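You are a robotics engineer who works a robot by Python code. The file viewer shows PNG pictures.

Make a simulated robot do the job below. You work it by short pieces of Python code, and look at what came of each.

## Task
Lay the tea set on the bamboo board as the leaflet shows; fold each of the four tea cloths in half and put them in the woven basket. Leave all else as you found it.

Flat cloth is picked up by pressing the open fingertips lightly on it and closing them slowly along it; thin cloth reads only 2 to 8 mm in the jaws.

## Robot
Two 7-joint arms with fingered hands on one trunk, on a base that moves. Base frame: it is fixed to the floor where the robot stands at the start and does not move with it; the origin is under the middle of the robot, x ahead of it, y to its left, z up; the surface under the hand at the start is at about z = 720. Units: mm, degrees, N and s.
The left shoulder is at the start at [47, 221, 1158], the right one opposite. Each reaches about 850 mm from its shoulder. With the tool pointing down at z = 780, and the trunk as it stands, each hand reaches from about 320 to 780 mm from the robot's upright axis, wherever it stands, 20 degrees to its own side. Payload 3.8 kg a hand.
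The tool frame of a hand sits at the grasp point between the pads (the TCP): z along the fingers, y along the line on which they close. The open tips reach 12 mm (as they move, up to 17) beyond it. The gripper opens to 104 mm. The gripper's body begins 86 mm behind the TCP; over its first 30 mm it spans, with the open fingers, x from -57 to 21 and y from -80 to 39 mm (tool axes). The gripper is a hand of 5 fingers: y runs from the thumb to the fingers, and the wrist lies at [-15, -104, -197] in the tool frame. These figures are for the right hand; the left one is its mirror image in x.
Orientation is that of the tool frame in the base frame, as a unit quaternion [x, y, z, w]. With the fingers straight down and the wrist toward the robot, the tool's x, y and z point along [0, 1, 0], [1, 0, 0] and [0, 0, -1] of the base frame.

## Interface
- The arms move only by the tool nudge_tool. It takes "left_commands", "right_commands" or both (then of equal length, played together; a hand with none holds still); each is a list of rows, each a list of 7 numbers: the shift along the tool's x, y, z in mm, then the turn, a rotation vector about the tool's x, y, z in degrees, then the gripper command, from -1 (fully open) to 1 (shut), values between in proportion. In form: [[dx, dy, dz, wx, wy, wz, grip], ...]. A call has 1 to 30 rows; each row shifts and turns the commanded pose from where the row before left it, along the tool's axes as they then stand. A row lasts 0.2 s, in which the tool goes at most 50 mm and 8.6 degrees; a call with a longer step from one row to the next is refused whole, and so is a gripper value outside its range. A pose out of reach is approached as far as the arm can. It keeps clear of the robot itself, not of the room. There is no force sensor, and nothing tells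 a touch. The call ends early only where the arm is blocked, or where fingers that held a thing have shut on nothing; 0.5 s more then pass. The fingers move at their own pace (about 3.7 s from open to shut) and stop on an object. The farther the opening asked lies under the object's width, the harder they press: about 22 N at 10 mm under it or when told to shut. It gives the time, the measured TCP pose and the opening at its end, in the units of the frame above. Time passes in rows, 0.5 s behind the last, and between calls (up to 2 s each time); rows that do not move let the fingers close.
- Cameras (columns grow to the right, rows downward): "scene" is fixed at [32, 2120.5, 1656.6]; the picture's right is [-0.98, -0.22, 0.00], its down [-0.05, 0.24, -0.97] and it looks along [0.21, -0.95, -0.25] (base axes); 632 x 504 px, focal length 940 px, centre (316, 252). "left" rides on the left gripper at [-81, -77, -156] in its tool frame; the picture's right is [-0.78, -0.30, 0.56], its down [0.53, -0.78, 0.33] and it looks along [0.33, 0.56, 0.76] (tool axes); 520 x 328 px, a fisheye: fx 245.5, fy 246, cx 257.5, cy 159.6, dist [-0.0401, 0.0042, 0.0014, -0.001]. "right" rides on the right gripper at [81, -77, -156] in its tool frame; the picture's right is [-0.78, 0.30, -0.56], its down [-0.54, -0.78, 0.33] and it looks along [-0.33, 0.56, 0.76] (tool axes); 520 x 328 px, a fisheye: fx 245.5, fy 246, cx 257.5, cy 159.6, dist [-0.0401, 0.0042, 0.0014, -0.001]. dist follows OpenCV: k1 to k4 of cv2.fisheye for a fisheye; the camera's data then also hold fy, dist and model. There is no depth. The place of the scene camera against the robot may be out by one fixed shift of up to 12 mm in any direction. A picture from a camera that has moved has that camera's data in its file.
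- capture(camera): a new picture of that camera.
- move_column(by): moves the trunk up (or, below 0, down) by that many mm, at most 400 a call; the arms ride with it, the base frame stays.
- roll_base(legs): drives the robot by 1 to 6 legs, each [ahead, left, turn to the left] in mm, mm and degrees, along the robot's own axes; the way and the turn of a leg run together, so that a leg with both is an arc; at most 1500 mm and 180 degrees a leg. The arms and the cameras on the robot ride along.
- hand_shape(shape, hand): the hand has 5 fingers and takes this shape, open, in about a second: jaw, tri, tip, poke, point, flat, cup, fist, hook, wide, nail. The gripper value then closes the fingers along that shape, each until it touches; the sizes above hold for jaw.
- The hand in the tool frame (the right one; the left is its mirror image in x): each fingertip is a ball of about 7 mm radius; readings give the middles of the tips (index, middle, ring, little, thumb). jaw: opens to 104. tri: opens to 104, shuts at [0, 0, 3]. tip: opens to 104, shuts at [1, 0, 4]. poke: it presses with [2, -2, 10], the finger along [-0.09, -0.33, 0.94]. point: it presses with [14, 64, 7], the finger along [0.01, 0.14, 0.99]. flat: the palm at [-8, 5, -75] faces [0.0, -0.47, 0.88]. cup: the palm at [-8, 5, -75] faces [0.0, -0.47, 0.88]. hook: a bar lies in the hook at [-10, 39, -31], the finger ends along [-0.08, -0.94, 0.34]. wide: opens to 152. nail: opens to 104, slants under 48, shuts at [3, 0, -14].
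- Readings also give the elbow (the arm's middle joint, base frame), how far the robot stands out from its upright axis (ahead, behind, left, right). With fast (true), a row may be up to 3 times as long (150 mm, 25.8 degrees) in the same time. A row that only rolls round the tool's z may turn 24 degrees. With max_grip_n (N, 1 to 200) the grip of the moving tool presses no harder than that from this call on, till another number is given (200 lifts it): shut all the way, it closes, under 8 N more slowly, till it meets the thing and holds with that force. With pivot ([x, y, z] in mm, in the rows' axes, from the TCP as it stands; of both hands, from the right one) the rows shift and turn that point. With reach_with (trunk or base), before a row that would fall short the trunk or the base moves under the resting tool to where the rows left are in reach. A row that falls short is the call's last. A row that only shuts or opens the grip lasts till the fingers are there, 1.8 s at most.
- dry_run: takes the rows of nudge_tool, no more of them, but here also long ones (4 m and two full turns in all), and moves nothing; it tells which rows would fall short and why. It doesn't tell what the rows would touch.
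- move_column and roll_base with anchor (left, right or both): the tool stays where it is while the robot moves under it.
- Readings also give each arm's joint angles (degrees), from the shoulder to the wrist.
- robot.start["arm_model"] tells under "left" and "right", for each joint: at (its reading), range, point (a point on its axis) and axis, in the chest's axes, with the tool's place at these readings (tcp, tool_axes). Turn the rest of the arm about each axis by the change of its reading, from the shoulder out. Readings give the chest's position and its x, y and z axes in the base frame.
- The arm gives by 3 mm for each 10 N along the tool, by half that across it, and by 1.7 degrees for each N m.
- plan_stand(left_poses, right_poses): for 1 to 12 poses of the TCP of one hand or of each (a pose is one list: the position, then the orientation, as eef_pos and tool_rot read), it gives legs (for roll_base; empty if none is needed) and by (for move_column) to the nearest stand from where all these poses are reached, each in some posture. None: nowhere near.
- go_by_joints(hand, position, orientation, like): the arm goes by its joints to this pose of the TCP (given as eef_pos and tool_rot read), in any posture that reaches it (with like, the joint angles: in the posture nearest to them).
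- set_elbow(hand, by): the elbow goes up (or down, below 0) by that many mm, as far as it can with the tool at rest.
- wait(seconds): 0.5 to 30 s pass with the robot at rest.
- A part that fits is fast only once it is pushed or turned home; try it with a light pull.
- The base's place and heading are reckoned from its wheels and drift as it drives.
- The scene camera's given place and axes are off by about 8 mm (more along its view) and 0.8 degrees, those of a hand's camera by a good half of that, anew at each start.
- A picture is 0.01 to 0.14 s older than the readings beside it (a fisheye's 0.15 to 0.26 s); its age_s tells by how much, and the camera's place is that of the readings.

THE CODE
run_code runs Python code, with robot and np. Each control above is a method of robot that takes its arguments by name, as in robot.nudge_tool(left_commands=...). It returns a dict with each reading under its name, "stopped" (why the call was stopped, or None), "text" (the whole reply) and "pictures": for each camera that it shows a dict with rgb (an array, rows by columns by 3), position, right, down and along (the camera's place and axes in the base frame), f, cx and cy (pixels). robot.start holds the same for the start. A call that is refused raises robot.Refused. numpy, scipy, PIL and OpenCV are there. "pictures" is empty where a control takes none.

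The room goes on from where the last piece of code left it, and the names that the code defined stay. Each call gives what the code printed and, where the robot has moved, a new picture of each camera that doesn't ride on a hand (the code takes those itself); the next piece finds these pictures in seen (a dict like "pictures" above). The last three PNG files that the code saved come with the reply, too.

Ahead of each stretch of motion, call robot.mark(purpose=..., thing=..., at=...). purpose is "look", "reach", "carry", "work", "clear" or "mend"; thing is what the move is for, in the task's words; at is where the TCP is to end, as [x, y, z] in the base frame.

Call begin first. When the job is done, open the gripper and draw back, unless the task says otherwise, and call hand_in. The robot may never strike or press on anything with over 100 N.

Request:
begin()

```text
The code runs in /workdir/runs/start0.
t: 0.0
left_eef_pos: [516.2, -99.6, 980.9]
left_tool_rot: [0.705, 0.71, 0.001, -0.001]
left_grip_width: 103.7
left_shape: jaw
left_fingertips: [[-6.4, 57.6, 3.2], [10.4, 58.9, 4.2], [27.3, 59.8, -0.1], [42.9, 58.1, -19.0], [-0.3, -59.0, 2.1]]
left_joint angles: [82.7, 5.7, -71.8, 91.1, 38.2, -98.1, 73.1]
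left_elbow: [333.0, 222.1, 1092.9]
right_eef_pos: [354.7, -447.2, 925.3]
right_tool_rot: [0.708, 0.706, -0.002, -0.002]
right_grip_width: 103.7
right_shape: jaw
right_fingertips: [[6.7, 57.5, 2.9], [-10.5, 59.1, 4.1], [-28.5, 59.2, -0.2], [-42.9, 57.0, -19.2], [0.2, -58.8, 1.8]]
right_joint angles: [17.0, 139.6, -49.3, 130.0, -35.4, 3.2, 155.2]
right_elbow: [30.9, -427.7, 1366.0]
trunk travel left (down, up): [-236.0, 221.0]
robot x, y, heading: [-0.6, 2.3, 0.1]
stands out: [590.0, 330.0, 300.0, 510.0]
chest position: [7.6, -0.1, 1163.4]
chest axes: [[0.9917, 0.0, -0.1287], [0.0, 1.0, 0.0001], [0.1287, -0.0001, 0.9917]]
at 0 s; pictures: scene
```

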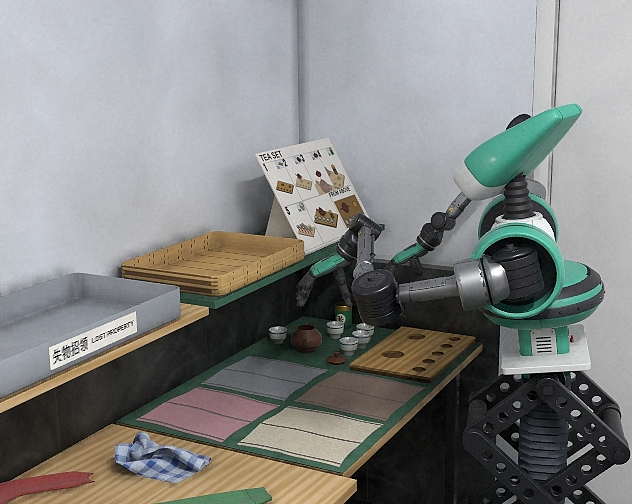

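```python
from PIL import Image
import json
print(robot.start.keys())
print(robot.start['arm_model'])
def save(p,name,s=2):
    im=Image.fromarray(p['rgb']); im=im.resize((im.width*s,im.height*s),Image.LANCZOS); im.save(name)
P={}
for c in ['scene','left','right']:
    r=robot.capture(camera=c); P[c]=r['pictures'][c]
    print({k:v for k,v in P[c].items() if k!='rgb'})
    save(P[c],c+'.png',2 if c=='scene' else 3)
```

```text
dict_keys(['stopped', 'text', 't', 'left_eef_pos', 'left_tool_rot', 'left_grip_width', 'left_shape', 'left_fingertips', 'left_joint angles', 'left_elbow', 'right_eef_pos', 'right_tool_rot', 'right_grip_width', 'right_shape', 'right_fingertips', 'right_joint angles', 'right_elbow', 'trunk travel left (down, up)', 'robot x, y, heading', 'stands out', 'chest position', 'chest axes', 'pictures', 'arm_model'])
{'left': {'at': [82.75, 5.73, -71.83, 91.11, 38.17, -98.1, 73.14], 'range': [[-66.0, 170.0], [-23.0, 147.0], [-147.0, 147.0], [2.0, 144.0], [-164.0, 164.0], [-115.0, 115.0], [-172.0, 172.0]], 'point': [[39.7, 152.2, 0.2], [39.7, 221.2, 0.2], [126.2, 230.0, -10.8], [331.9, 222.4, -27.6], [373.2, 125.4, 0.3], [398.7, -85.8, 67.2], [437.2, -85.4, 27.9]], 'axis': [[0.0, -1.0, 0.0001], [0.126, 0.0001, 0.992], [-0.9871, -0.0998, 0.1254], [-0.0888, -0.3103, -0.9465], [-0.1143, 0.9471, -0.2998], [-0.6813, -0.2944, -0.6702], [-0.6997, -0.007, 0.7144]], 'slides': [False, False, False, False, False, False, False], 'tcp': [527.8, -99.4, -115.0], 'tool_axes': [[-0.0081, 1.0, 0.0019], [0.9916, 0.0078, 0.1289], [0.1289, 0.0029, -0.9917]]}, 'right': {'at': [16.97, 139.56, -49.31, 130.0, -35.38, 3.15, 155.23], 'range': [[-66.0, 170.0], [-23.0, 147.0], [-147.0, 147.0], [2.0, 144.0], [-164.0, 164.0], [-115.0, 115.0], [-172.0, 172.0]], 'point': [[39.7, -151.9, 0.3],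 [39.7, -221.0, 0.3], [20.3, -277.8, 64.0], [-2.5, -427.4, 204.6], [83.7, -455.7, 144.1], [246.7, -461.4, -8.1], [284.9, -461.5, -47.6]], 'axis': [[0.0, -1.0, 0.0001], [-0.9564, 0.0, -0.292], [-0.2223, -0.6486, 0.728], [0.6017, 0.4962, 0.6258], [0.7305, -0.0252, -0.6824], [0.3037, 0.9071, 0.2915], [0.6958, -0.0021, -0.7183]], 'slides': [False, False, False, False, False, False, False], 'tcp': [374.7, -446.8, -190.9], 'tool_axes': [[0.003, 1.0, 0.0], [0.9924, -0.003, 0.1234], [0.1234, -0.0003, -0.9924]]}}
{'position': array([  32. , 2120.5, 1656.6]), 'right': array([-0.9757, -0.219 ,  0.    ]), 'down': array([-0.0543,  0.2419, -0.9688]), 'along': array([ 0.2122, -0.9453, -0.2479]), 'f': 940.5, 'cx': 316.0, 'cy': 252.0, 'age_s': 0.076}
{'position': array([ 439.9, -182.3, 1137.5]), 'right': array([-0.2893, -0.7758, -0.5607]), 'down': array([-0.7816,  0.5297, -0.3295]), 'along': array([ 0.5526,  0.3429, -0.7596]), 'f': 245.5, 'cx': 257.5, 'cy': 159.6, 'fy': 246.0, 'dist': array([-0.0401,  0.0042,  0.0014, -0.001 ]), 'model': 'fisheye', 'age_s': 0.205}
{'position': array([ 278.5, -365.3, 1080.9]), 'right': array([ 0.2978, -0.7778,  0.5534]), 'down': array([-0.7797, -0.5327, -0.3291]), 'along': array([ 0.5508, -0.3335, -0.7652]), 'f': 245.5, 'cx': 257.5, 'cy': 159.6, 'fy': 246.0, 'dist': array([-0.0401,  0.0042,  0.0014, -0.001 ]), 'model': 'fisheye', 'age_s': 0.242}
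at 0 s; pictures: scene.png, left.png, right.png
```

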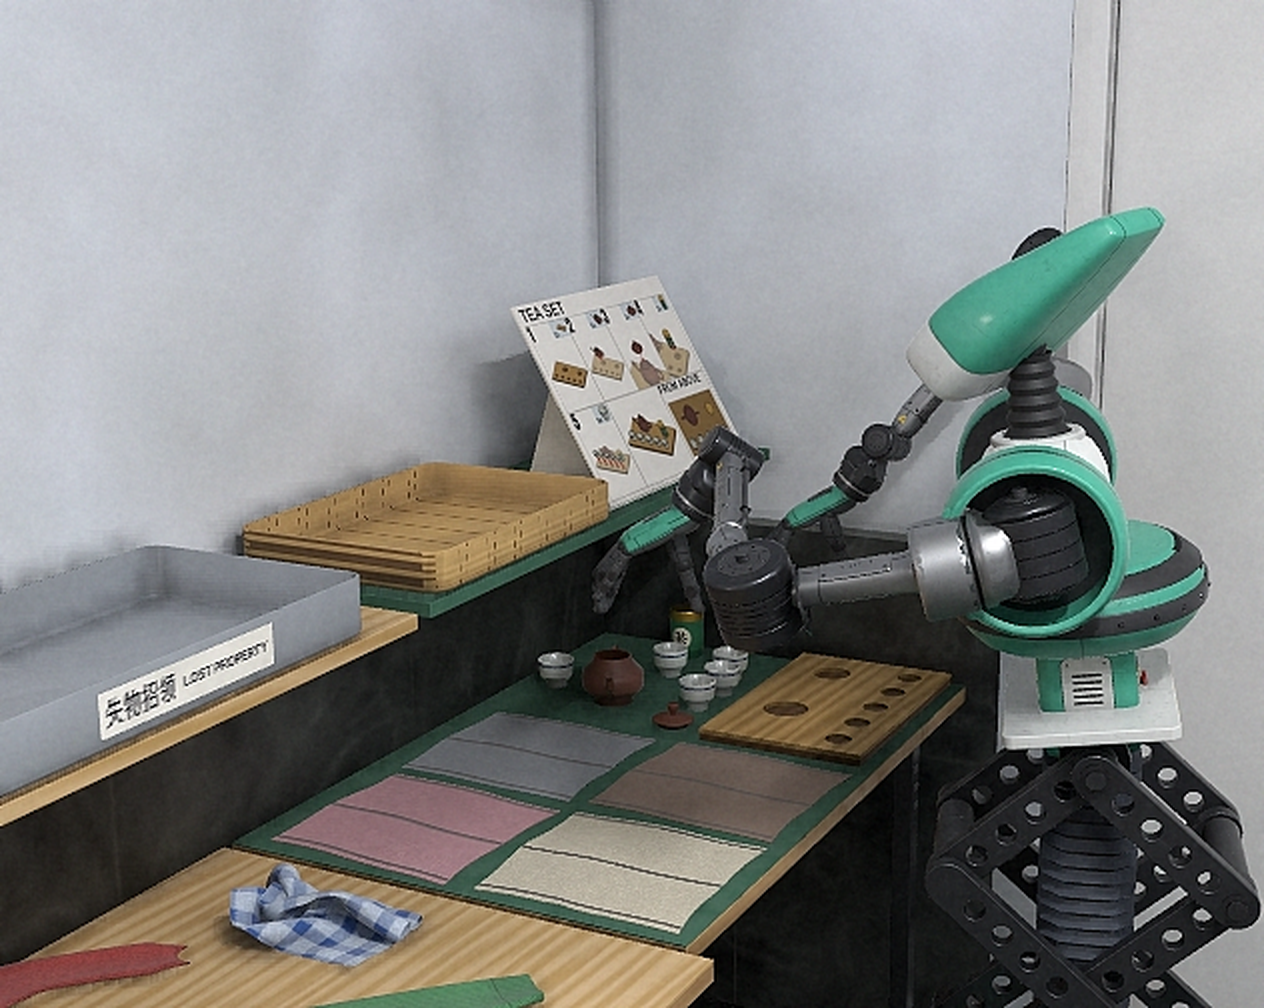

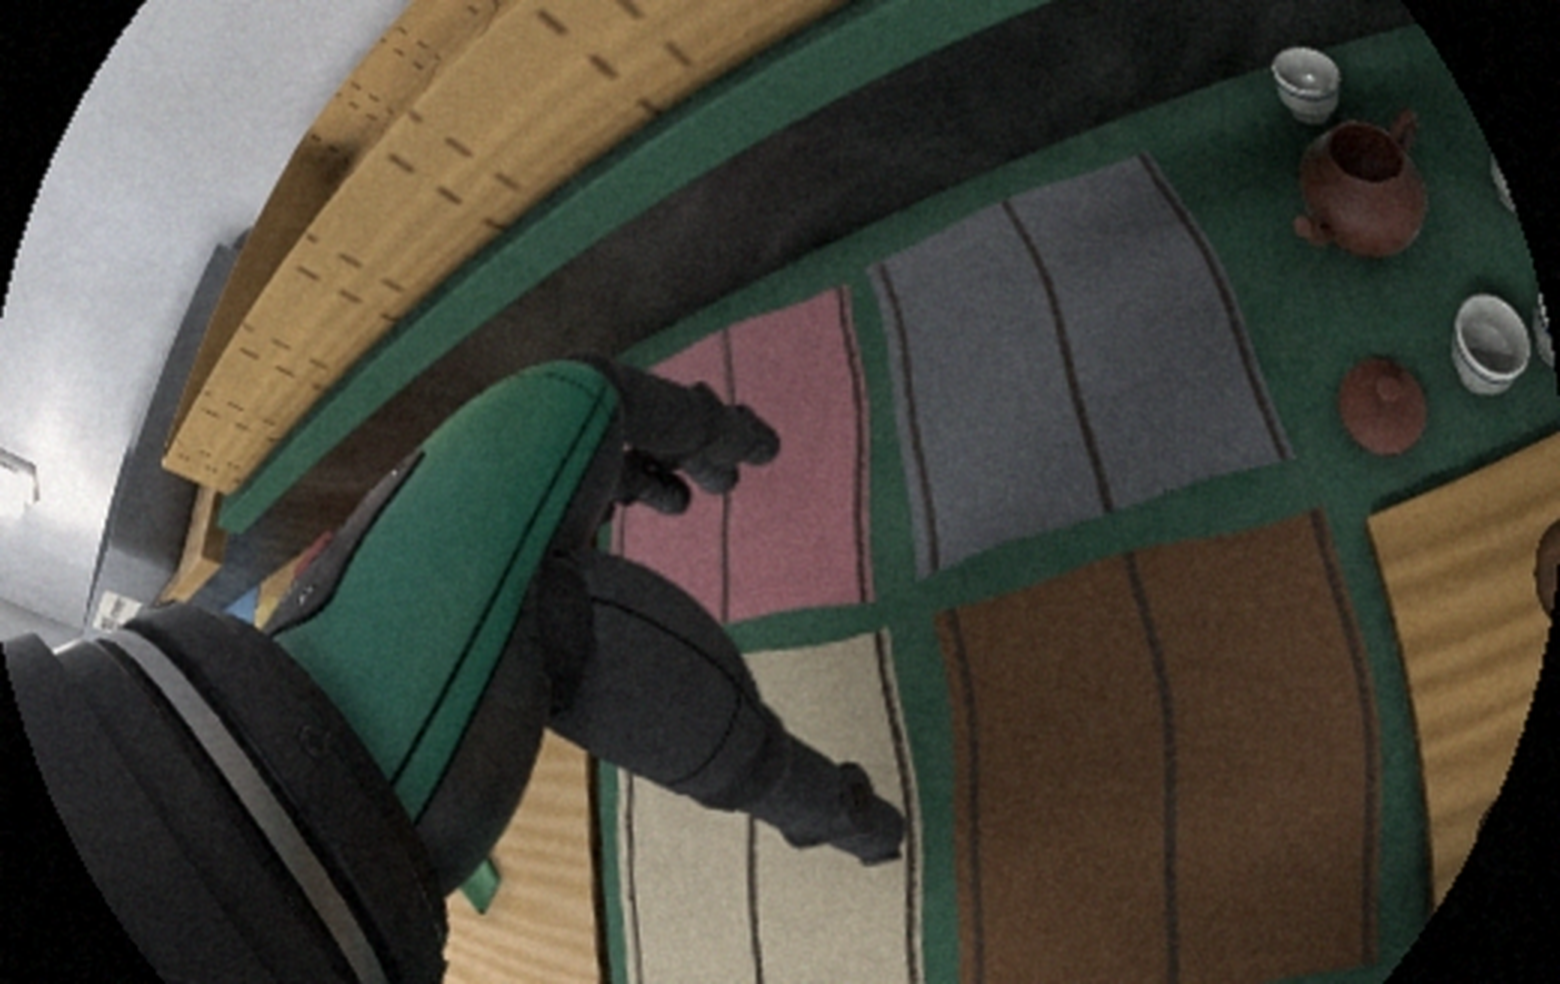

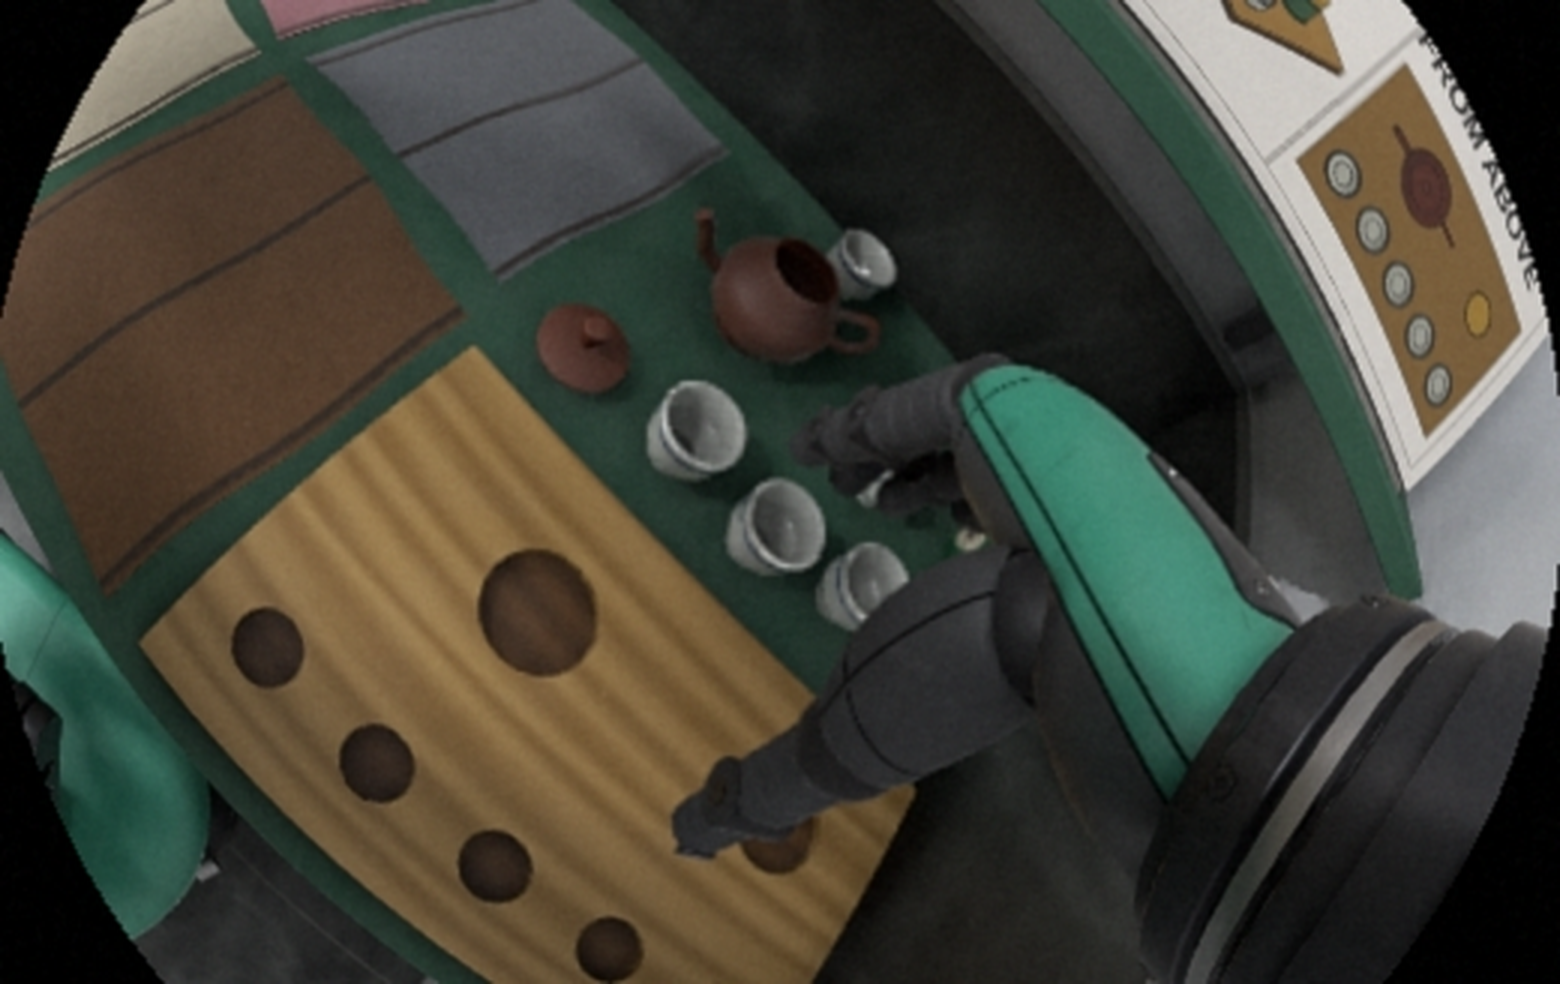

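```python
import cv2
from scipy.spatial.transform import Rotation as Rot
np.set_printoptions(precision=1,suppress=True,linewidth=150)
def cap(c,n=4):
    ps=[robot.capture(camera=c)['pictures'][c] for i in range(n)]
    p=dict(ps[-1]); p['rgb']=np.mean([q['rgb'].astype(float) for q in ps],axis=0).round().astype(np.uint8); return p
def camR(p): return np.array([p['right'],p['down'],p['along']],float)
def proj(p,X):
    X=np.asarray(X,float); v=(X-np.array(p['position']))@camR(p).T
    if p.get('model')=='fisheye':
        r=np.hypot(v[...,0],v[...,1]); th=np.arctan2(r,v[...,2]); k=p['dist']
        td=th*(1+k[0]*th**2+k[1]*th**4+k[2]*th**6+k[3]*th**8); s=td/np.maximum(r,1e-9)
        return np.stack([p['cx']+p['f']*s*v[...,0],p['cy']+p['fy']*s*v[...,1]],-1)
    return np.stack([p['cx']+p['f']*v[...,0]/v[...,2],p['cy']+p['f']*v[...,1]/v[...,2]],-1)
def ray(p,uv):
    u,v=uv
    if p.get('model')=='fisheye':
        x=(u-p['cx'])/p['f']; y=(v-p['cy'])/p['fy']; td=np.hypot(x,y); th=td; k=p['dist']
        for i in range(20): th=td/(1+k[0]*th**2+k[1]*th**4+k[2]*th**6+k[3]*th**8)
        d=np.array([np.sin(th)*x/td,np.sin(th)*y/td,np.cos(th)])
    else:
        d=np.array([(u-p['cx'])/p['f'],(v-p['cy'])/p['f'],1]); d/=np.linalg.norm(d)
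    return d@camR(p)
def onz(p,uv,z):
    d=ray(p,uv); o=np.array(p['position']); return o+d*(z-o[2])/d[2]
def tri(obs):
    A=np.zeros((3,3)); b=np.zeros(3)
    for p,uv in obs:
        d=ray(p,uv); M=np.eye(3)-np.outer(d,d); A+=M; b+=M@np.array(p['position'])
    X=np.linalg.solve(A,b)
    return X,[np.linalg.norm(np.cross(X-np.array(p['position']),ray(p,uv))).round(1) for p,uv in obs]
def crop(p,box,s,name,gamma=1.0,grid=10):
    x0,y0,x1,y1=box
    a=p['rgb'][y0:y1,x0:x1]
    a=cv2.resize(a,None,fx=s,fy=s,interpolation=cv2.INTER_CUBIC)
    a=(255*(a/255.)**gamma).astype(np.uint8).copy()
    if grid:
        for x in range((x0//grid+1)*grid,x1,grid):
            X=int((x-x0+.5)*s); cv2.line(a,(X,0),(X,8),(255,255,0),1); cv2.putText(a,str(x),(X-12,20),0,0.4,(255,255,0),1)
        for y in range((y0//grid+1)*grid,y1,grid):
            Y=int((y-y0+.5)*s); cv2.line(a,(0,Y),(8,Y),(255,255,0),1); cv2.putText(a,str(y),(10,Y+4),0,0.4,(255,255,0),1)
    Image.fromarray(a).save(name)
def top(p,z,xr,yr,s,name=None,gamma=0.8,grid=50,pts=()):
    # top view: up = +x, left=+y
    xs=np.arange(xr[1],xr[0],-1/s); ys=np.arange(yr[1],yr[0],-1/s)
    Y,X=np.meshgrid(ys,xs); uv=proj(p,np.stack([X,Y,np.full_like(X,z)],-1)).astype(np.float32)
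    a=cv2.remap(p['rgb'],uv[...,0],uv[...,1],cv2.INTER_CUBIC)
    a=(255*(a/255.)**gamma).astype(np.uint8).copy()
    if grid:
        b=a.copy()
        for x in range(int(np.ceil(xr[0]/grid)*grid),int(xr[1]),grid):
            r=int((xr[1]-x)*s); cv2.line(b,(0,r),(a.shape[1],r),(0,255,255),1); cv2.putText(a,str(x),(2,r-2),0,0.45,(255,255,0),1); cv2.putText(b,str(x),(2,r-2),0,0.45,(255,255,0),1)
        for y in range(int(np.ceil(yr[0]/grid)*grid),int(yr[1]),grid):
            c=int((yr[1]-y)*s); cv2.line(b,(c,0),(c,a.shape[0]),(0,255,255),1); cv2.putText(a,str(y),(c+2,12),0,0.45,(255,255,0),1); cv2.putText(b,str(y),(c+2,12),0,0.45,(255,255,0),1)
        a=cv2.addWeighted(a,0.7,b,0.3,0)
    for q in pts: cv2.drawMarker(a,(int((yr[1]-q[1])*s),int((xr[1]-q[0])*s)),(255,0,0),cv2.MARKER_CROSS,10,1)
    if name: Image.fromarray(a).save(name)
    return a
S0=cap('scene',6); L0=cap('left',6); R0=cap('right',6)
crop(S0,(245,130,385,260),9,'a.png')
crop(S0,(255,290,490,390),6,'b.png',0.8)
crop(R0,(390,0,520,170),7,'c.png')
```

```text
at 0 s; pictures: a.png, b.png, c.png
```

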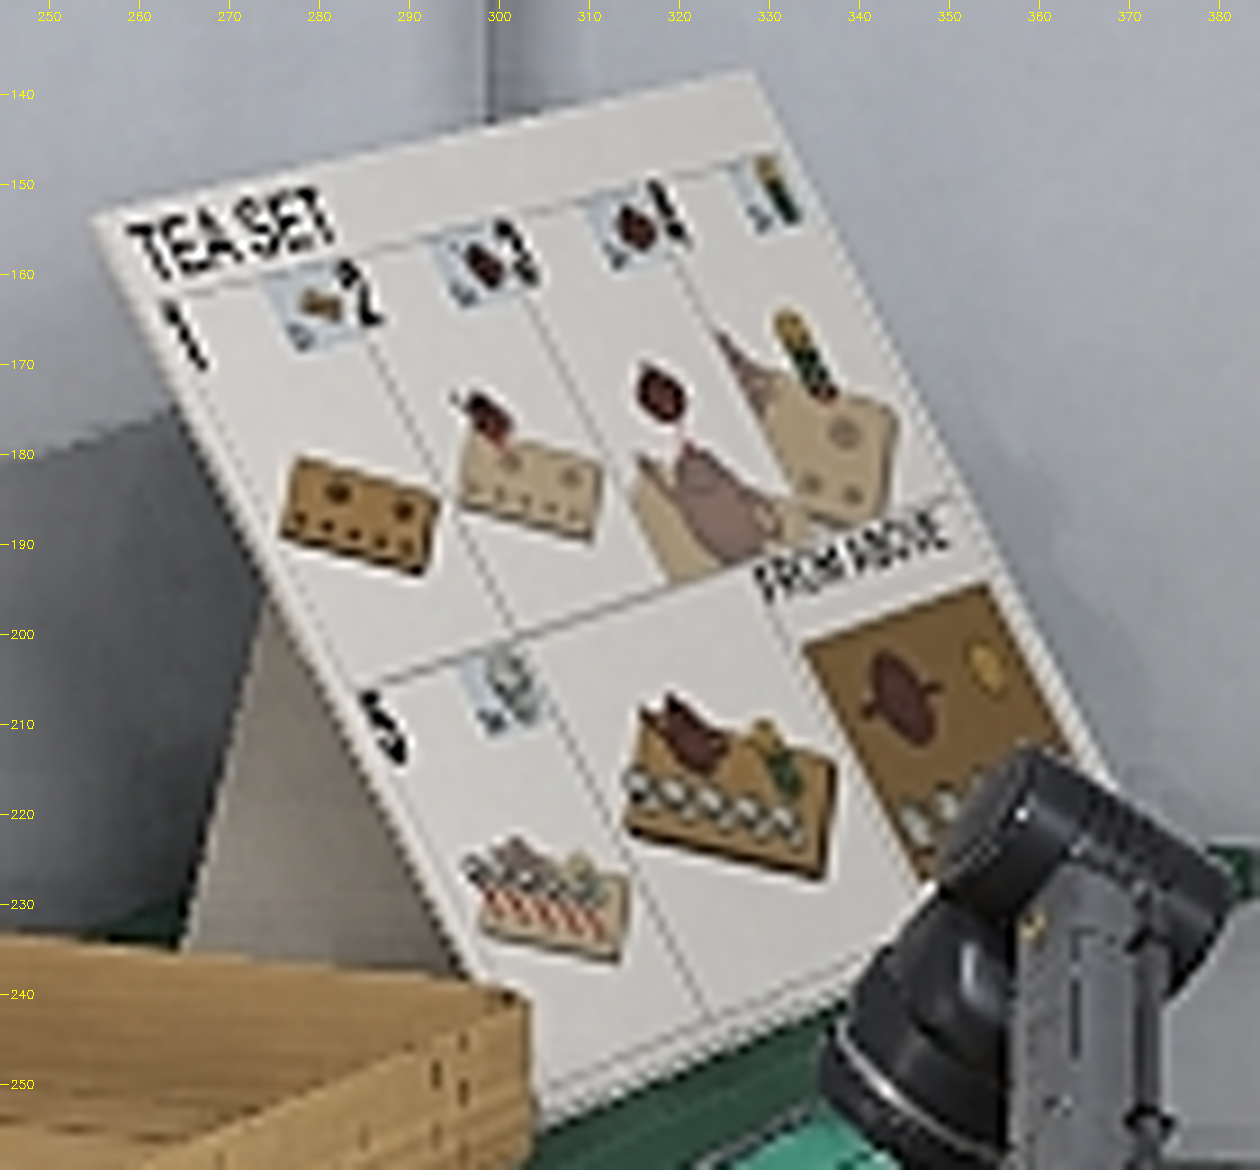

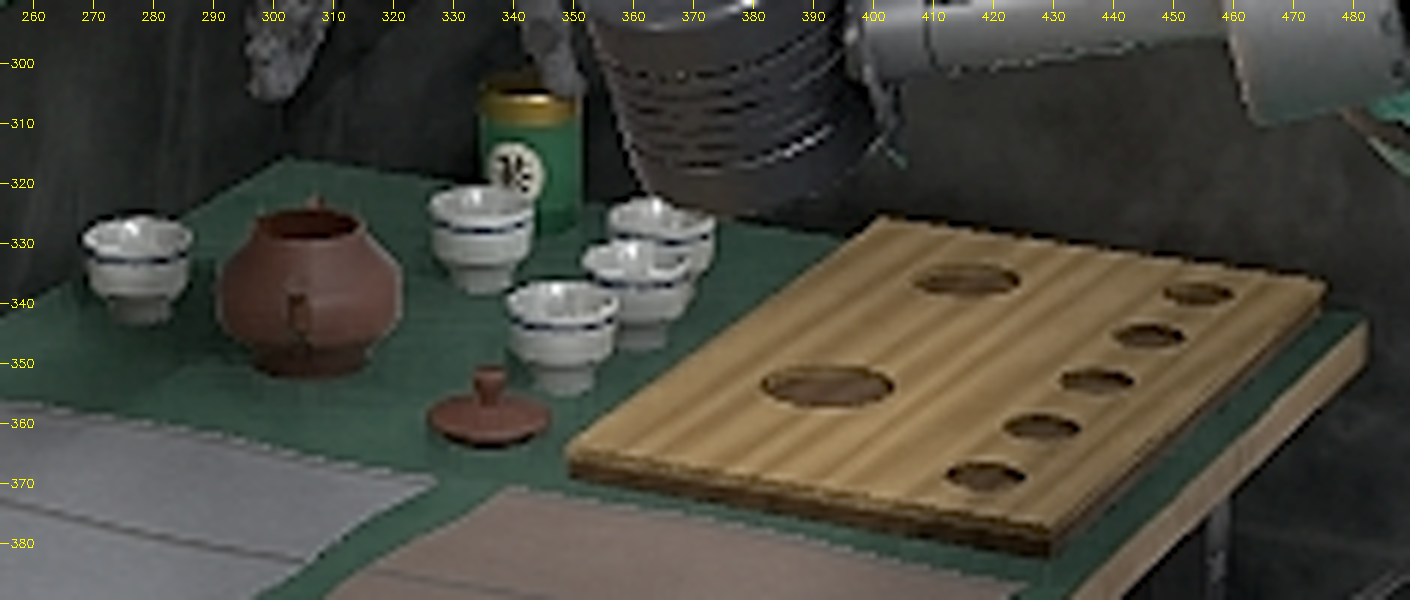

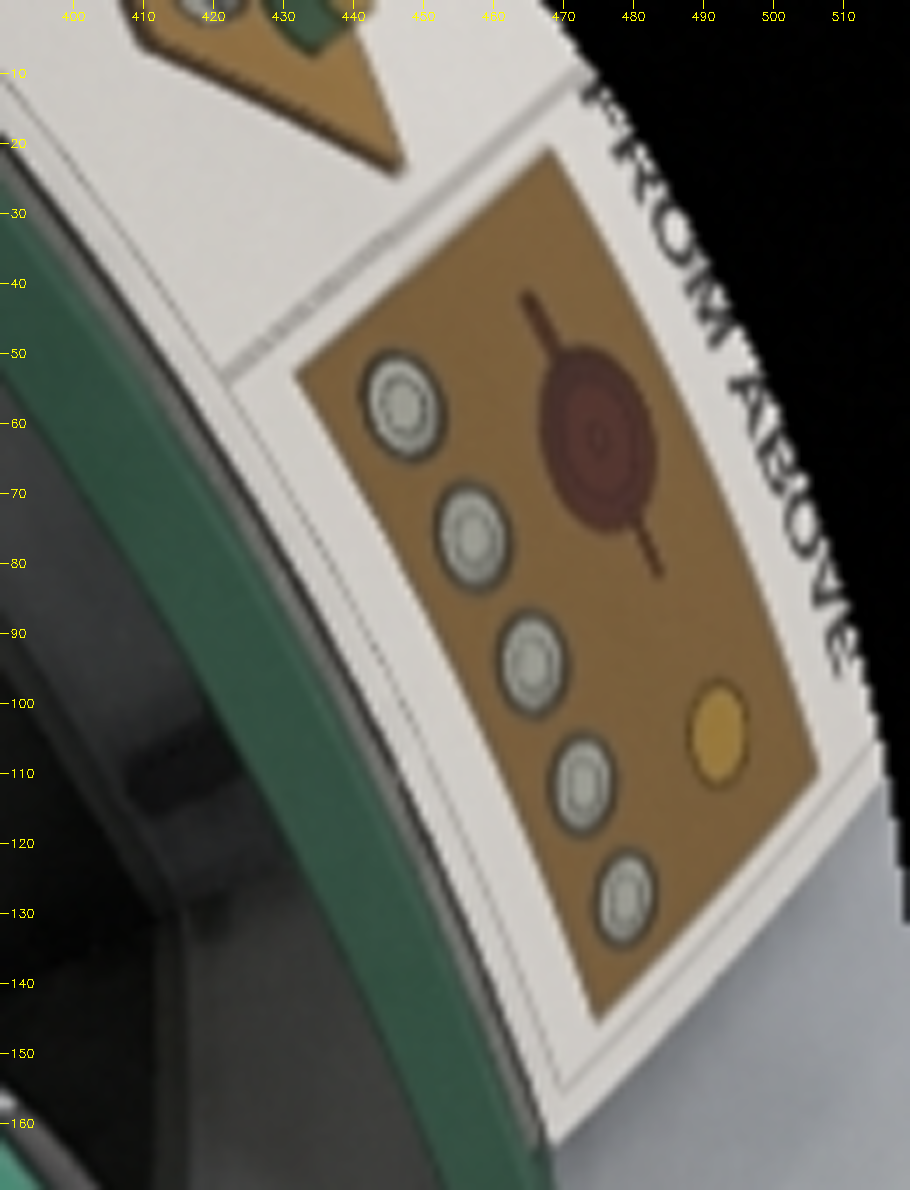

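```python
top(S0,720,(150,950),(-750,550),1.1,'a.png')
top(L0,720,(150,950),(-750,550),1.1,'b.png')
top(R0,720,(150,950),(-750,550),1.1,'c.png')
```

```text
at 0 s; pictures: a.png, b.png, c.png
```

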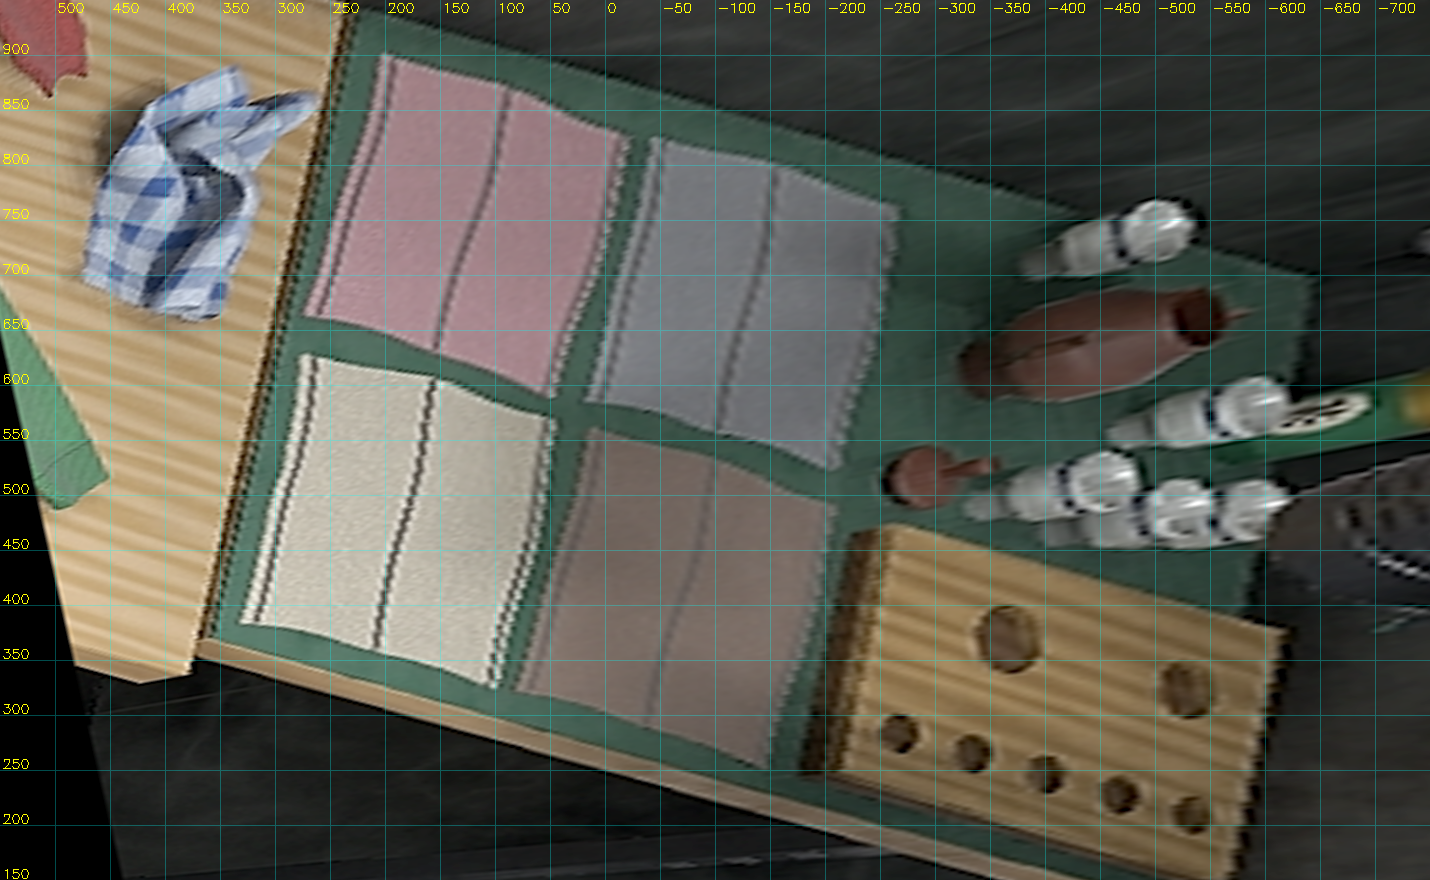

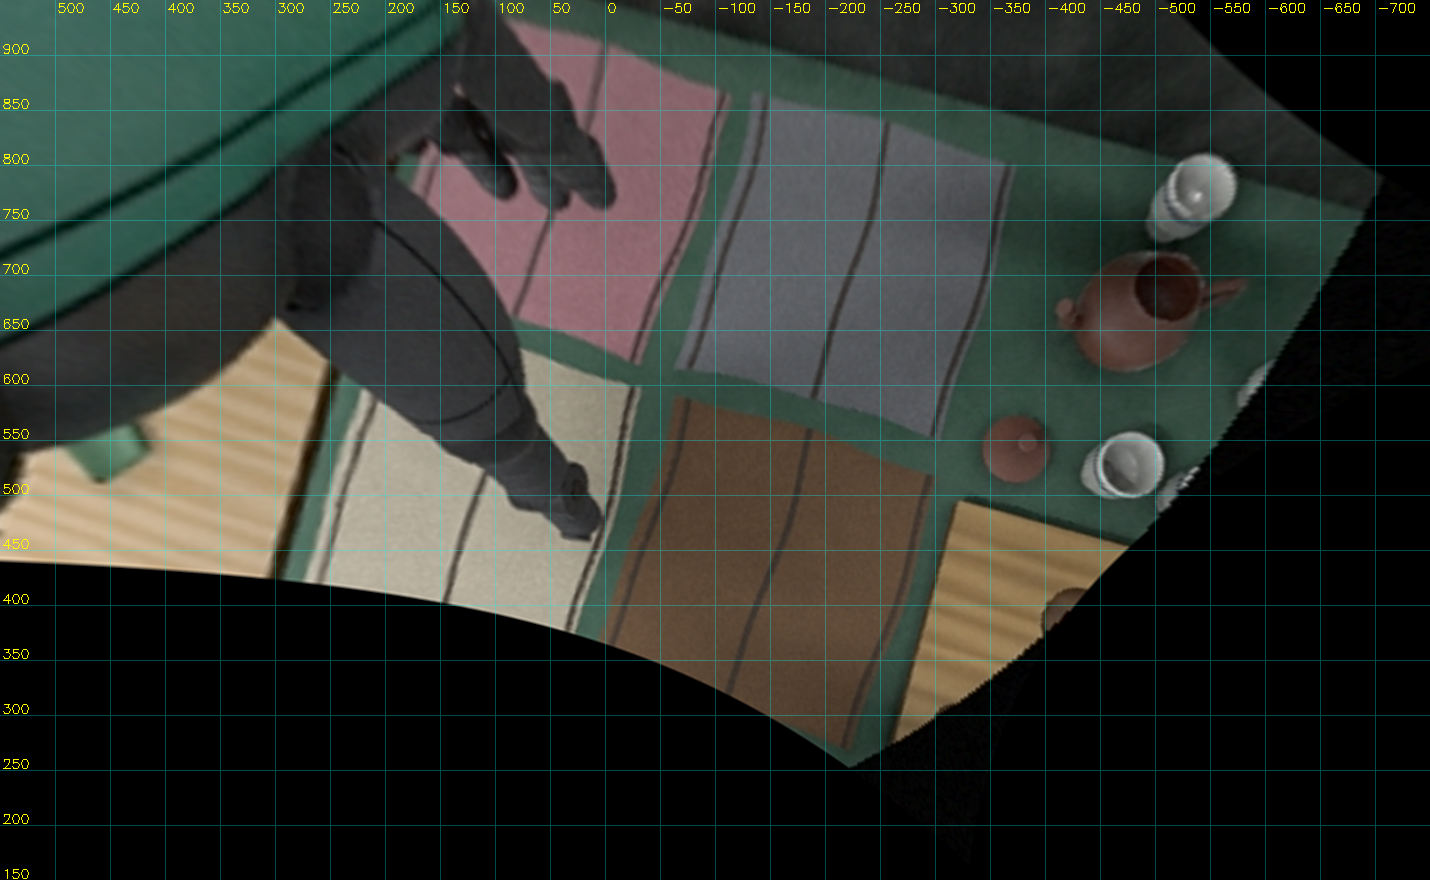

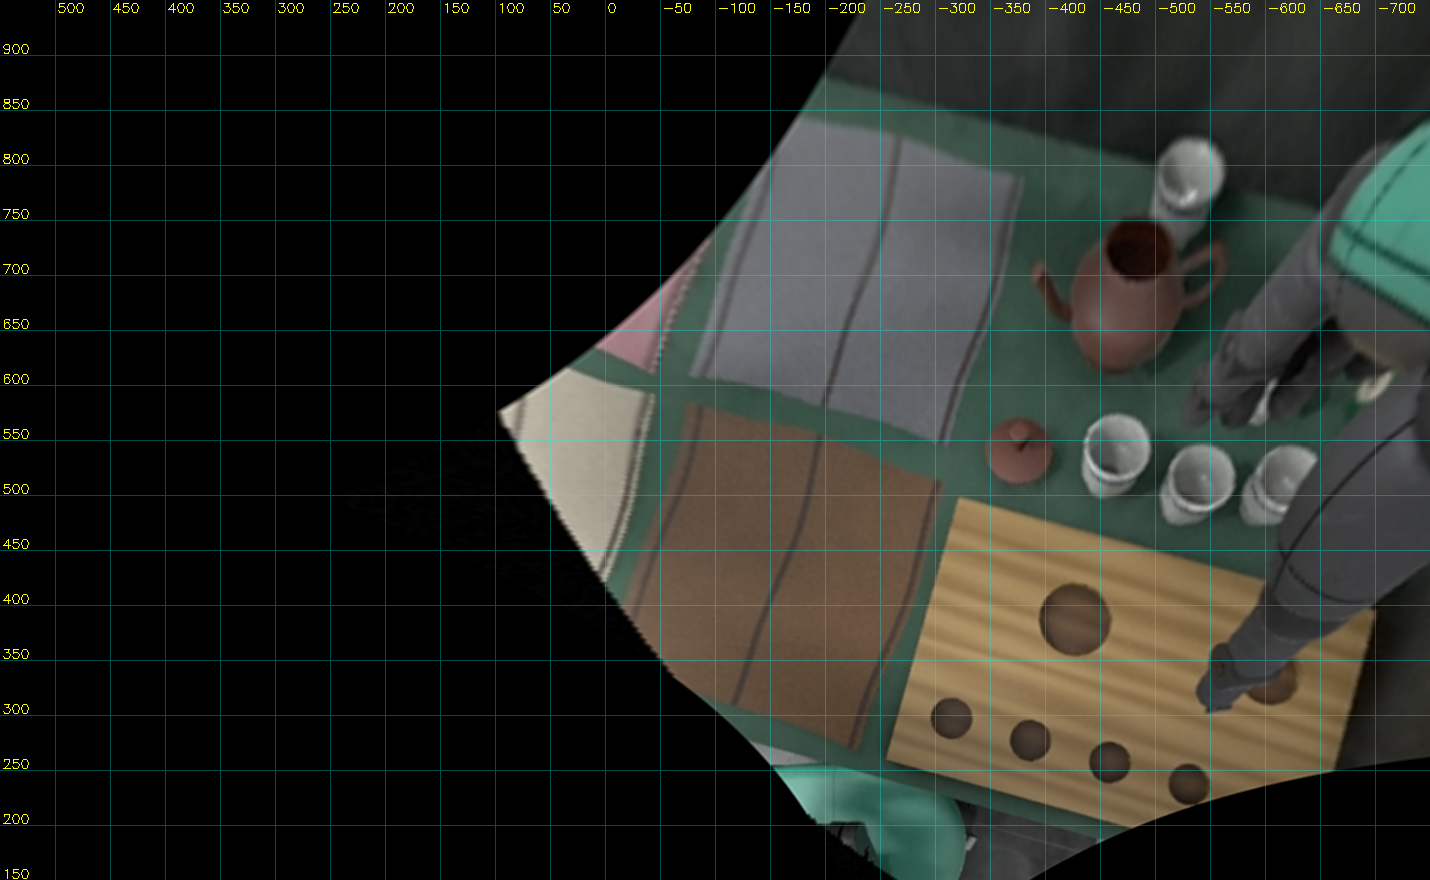

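```python
from scipy.optimize import least_squares
def r2uv(p,c,r,z=720,xr=(150,950),yr=(-750,550),s=1.1): return proj(p,[xr[1]-r/s,yr[1]-c/s,z])
dS=dict(gTL=(652,137),gTR=(900,205),gBR=(838,470),gBL=(585,400),gMT=(777,168),gMB=(720,432),bTL=(588,428),bTR=(837,506),bBR=(768,768),bBL=(515,690),bMT=(716,460),bMB=(648,728),
 pTL=(381,53),pTR=(628,133),pBR=(555,397),pBL=(303,315),pMT=(508,90),pMB=(437,350),cTL=(302,353),cTR=(556,418),cBR=(497,688),cBL=(240,622),cMT=(435,378),cMB=(378,648),
 oTL=(885,524),oTR=(1290,630),oBig=(1008,638),o1=(899,733),o2=(972,753),o3=(1046,774),o4=(1120,794),o5=(1191,815),oCad=(1186,690))
dL=dict(gTL=(753,92),gTR=(1015,163),gBR=(938,440),gBL=(675,367),gMT=(888,122),gMB=(813,398),bTL=(675,396),bTR=(935,476),bBR=(852,750),bMT=(811,428),pTR=(731,91),pBR=(640,365),pMT=(607,44),pMB=(514,317),cTR=(641,386),oTL=(958,500))
dR=dict(gTR=(1024,177),gBR=(948,446),gBL=(690,375),gMT=(900,137),gMB=(825,406),bTL=(687,402),bTR=(943,482),bBR=(858,751),bMT=(821,435),bMB=(733,705),pBR=(656,373),cTR=(655,394),oTL=(958,497),oBL=(886,758),oTR=(1377,612),oBig=(1075,619),o1=(951,718),o2=(1030,740),o3=(1109,762),o4=(1189,784))
S0['cam']='scene';L0['cam']='left';R0['cam']='right'
OBS=[]
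for p,d in ((S0,dS),(L0,dL),(R0,dR)):
    for k,v in d.items(): OBS.append((p,k,r2uv(p,*v)))
COR={c:np.zeros(6) for c in ('scene','left','right')}
def corr(p,c=None):
    c=COR[p['cam']] if c is None else c
    q=dict(p); R=camR(p); U,_,Vt=np.linalg.svd(R); R=U@Vt
    q['position']=np.array(p['position'])+c[:3]@R
    R2=Rot.from_rotvec(np.radians(c[3:])).as_matrix().T@R
    q['right'],q['down'],q['along']=R2; return q
names=sorted({k for _,k,_ in OBS})
def BA():
    global PT,ZT,ZB
    x0=np.concatenate([np.zeros(18),[722,735]]+[onz(p,uv,725)[:2] for n in names for p,k,uv in [[o for o in OBS if o[1]==n][-1]]])
    def f(x):
        C=dict(scene=x[:6],left=x[6:12],right=x[12:18]); res=[x[:3]/10,x[3:6]/0.7,x[6:9]/3.5,x[9:12]/0.4,x[12:15]/3.5,x[15:18]/0.4,[(x[18]-721)/8]]
        cc={}
        for p,k,uv in OBS:
            if id(p) not in cc: cc[id(p)]=corr(p,C[p['cam']])
            i=names.index(k); X=[x[20+2*i],x[21+2*i],x[19] if k[0]=='o' else x[18]]
            res.append((proj(cc[id(p)],X)-uv)/0.6)
        return np.concatenate(res)
    s=least_squares(f,x0,loss='soft_l1'); x=s.x
    COR.update(scene=x[:6],left=x[6:12],right=x[12:18]); ZT,ZB=x[18:20]
    PT={n:x[20+2*i:22+2*i] for i,n in enumerate(names)}
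    print({k:v.round(2).tolist() for k,v in COR.items()},ZT,ZB,np.sqrt(np.mean(s.fun[19:]**2))*.6)
BA()
for k,v in PT.items(): print(k,v,end='; ')
crop(S0,(100,215,320,320),6,'a.png')
crop(L0,(30,0,380,200),4,'b.png',grid=20)
```

```text
{'scene': [-2.27, 1.26, 0.07, 0.77, -0.07, 0.77], 'left': [1.46, -0.27, 0.33, 0.14, -0.03, -0.11], 'right': [0.01, -0.86, -1.88, 0.73, -0.03, 0.01]} 718.401824973667 732.7037205517067 0.2037113363806573
bBL [343.7  14.3]; bBR [ 269.6 -226.1]; bMB [ 310.3 -110.3]; bMT [ 561.9 -188.8]; bTL [591.4 -64.8]; bTR [ 518.4 -302. ]; cBL [407.2 274.4]; cBR [345.6  31.5]; cMB [383.  143.7]; cMT [638.  80.]; cTL [661.2 206.7]; cTR [600.2 -34. ]; gBL [617.9 -65.1]; gBR [ 551.8 -305.5]; gMB [ 589.  -191.4]; gMT [ 841.2 -259.2]; gTL [ 868.7 -136.3]; gTR [ 804.7 -375. ]; o1 [ 299.4 -313.3]; o2 [ 280.6 -383.1]; o3 [ 261.6 -452.7]; o4 [ 242.9 -523. ]; o5 [ 223.4 -588.8]; oBL [ 263.7 -256.2]; oBig [ 387.7 -422.2]; oCad [ 339.7 -589.7]; oTL [ 495.2 -317.9]; oTR [ 395.4 -688.1]; pBL [697.2 204.5]; pBR [619.7 -33.4]; pMB [663.3  81.1]; pMT [913.4  -2.2]; pTL [947.4 120.8]; pTR [ 871.7 -115.4];
at 0 s; pictures: a.png, b.png
```

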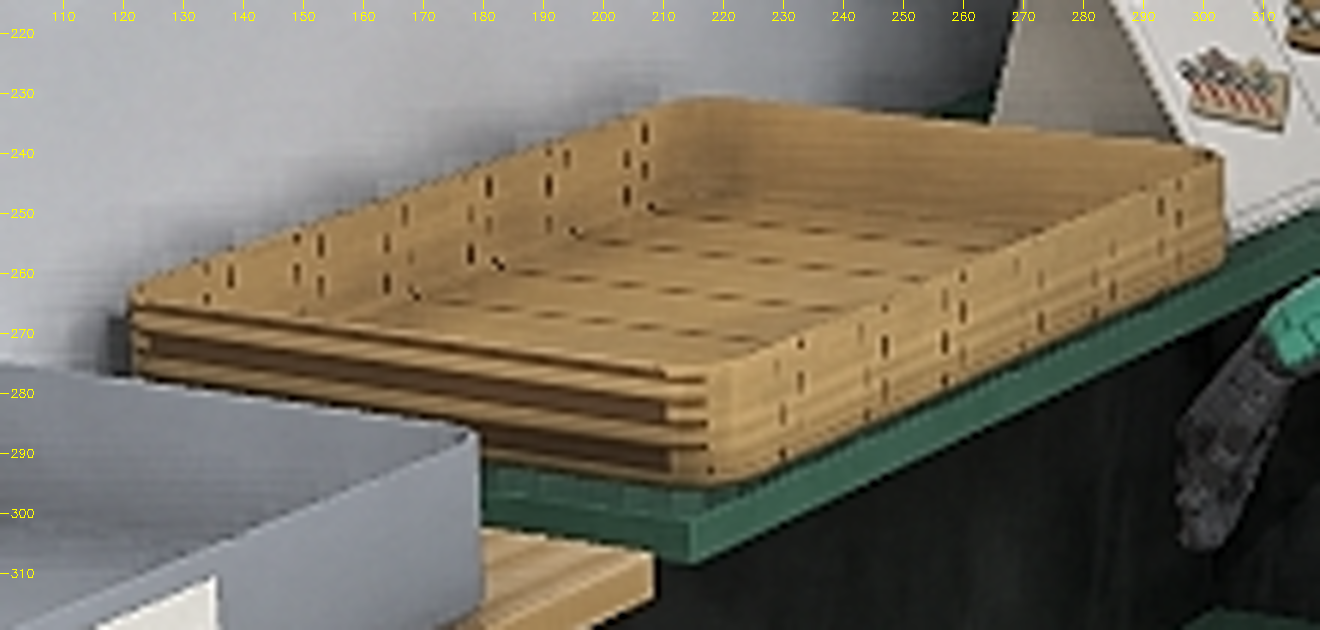

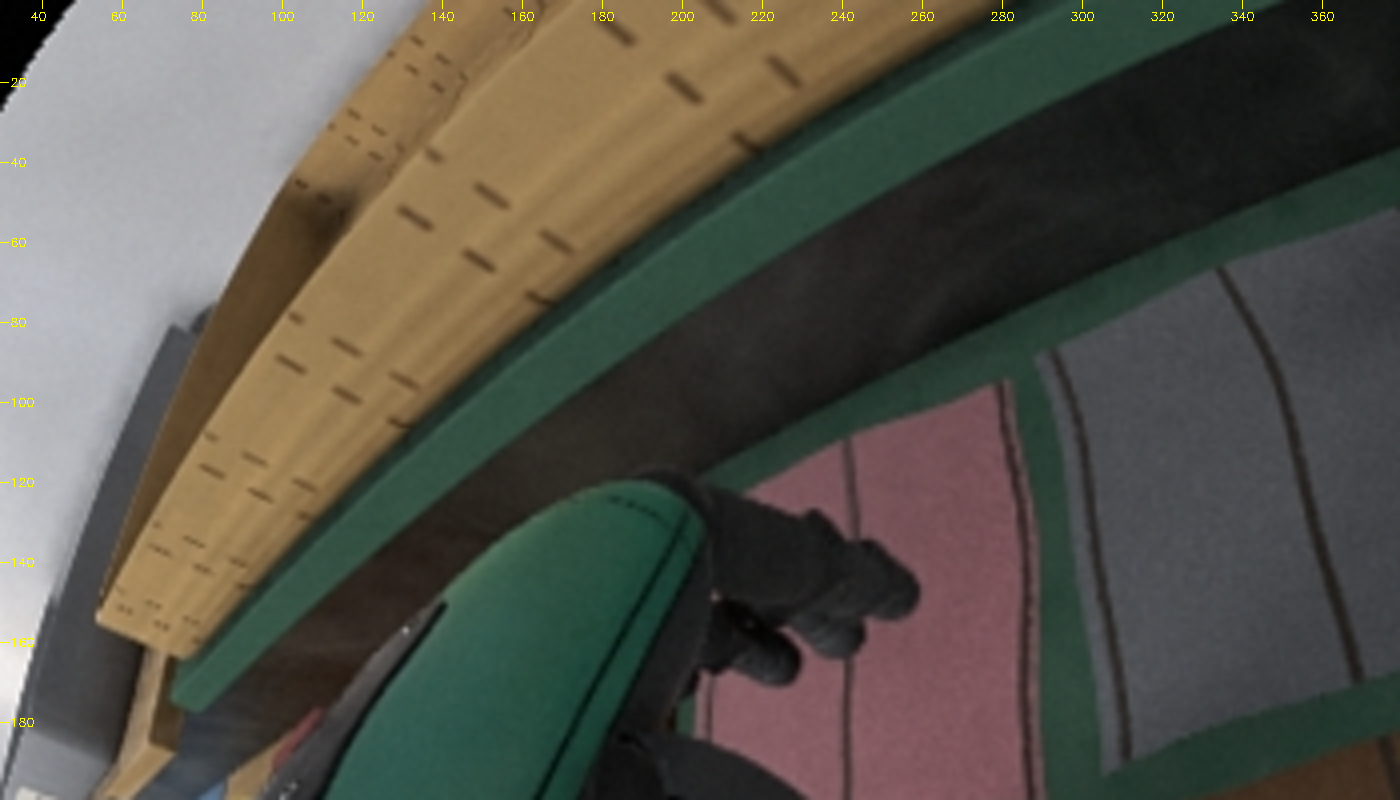

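```python
S=corr(S0);L=corr(L0);R=corr(R0)
ang=np.degrees(np.arctan2(PT['o1'][0]-PT['o5'][0],PT['o1'][1]-PT['o5'][1])); print(ang)
TA=np.radians(-15.2)
Rt=Rot.from_euler('z',TA).as_matrix()   # table frame: u ahead, v left
def T(X): X=np.asarray(X,float); return (np.append(X,0)@Rt)[:2] if len(X)==2 else X@Rt
def B(X): return Rt@np.asarray(X,float)
for k,v in PT.items(): print(k,T(v),end='; ')
print()
for nm,a,b in [('shelf top',(215,301.5),(72,174)),('shelf bot',(215,308),(78,177.5)),('basket top',(217,276),(53.5,154)),('basket bot',(217,295),(74,164))]:
    X,e=tri([(S,a),(L,b)]); print(nm,X,T(X),e)
crop(R0,(160,50,340,220),7,'a.png',0.7)
crop(L0,(400,0,520,170),7,'b.png',0.7)
crop(S0,(260,295,385,375),11,'c.png',0.7)
```

```text
15.418852946335027
bBL [327.9 103.9]; bBR [ 319.4 -147.5]; bMB [328.4 -25.1]; bMT [591.8 -34.8]; bTL [587.7  92.5]; bTR [ 579.5 -155.5]; cBL [321.  371.6]; cBR [325.2 121. ]; cMB [331.9 239.1]; cMT [594.7 244.5]; cTL [583.9 372.8]; cTR [588.1 124.6]; gBL [613.3  99.2]; gBR [ 612.6 -150.1]; gMB [618.6 -30.2]; gMT [879.8 -29.5]; gTL [874.   96.2]; gTR [ 874.9 -151. ]; o1 [ 371.1 -223.9]; o2 [ 371.2 -296.2]; o3 [ 371.1 -368.3]; o4 [ 371.5 -441. ]; o5 [ 370.  -509.6]; oBL [ 321.7 -178.1]; oBig [ 484.8 -305.7]; oCad [ 482.4 -480. ]; oTL [ 561.2 -176.9]; oTR [ 562.  -560.3]; pBL [619.2 380.1]; pBR [606.8 130.2]; pMB [618.9 252.2]; pMT [882.  237.3]; pTL [882.6 365. ]; pTR [871.5 117.2]; 
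shelf top [ 701.   200.4 1056.7] [ 623.9  377.2 1056.7] [np.float64(0.4), np.float64(0.4)]
shelf bot [ 700.5  203.5 1042.5] [ 622.7  380.1 1042.5] [np.float64(0.4), np.float64(0.4)]
basket top [ 704.1  169.8 1106.6] [ 635.   348.4 1106.6] [np.float64(0.6), np.float64(0.6)]
basket bot [ 704.4  173.6 1062.8] [ 634.2  352.2 1062.8] [np.float64(0.9), np.float64(0.9)]
at 0 s; pictures: a.png, b.png, c.png
```

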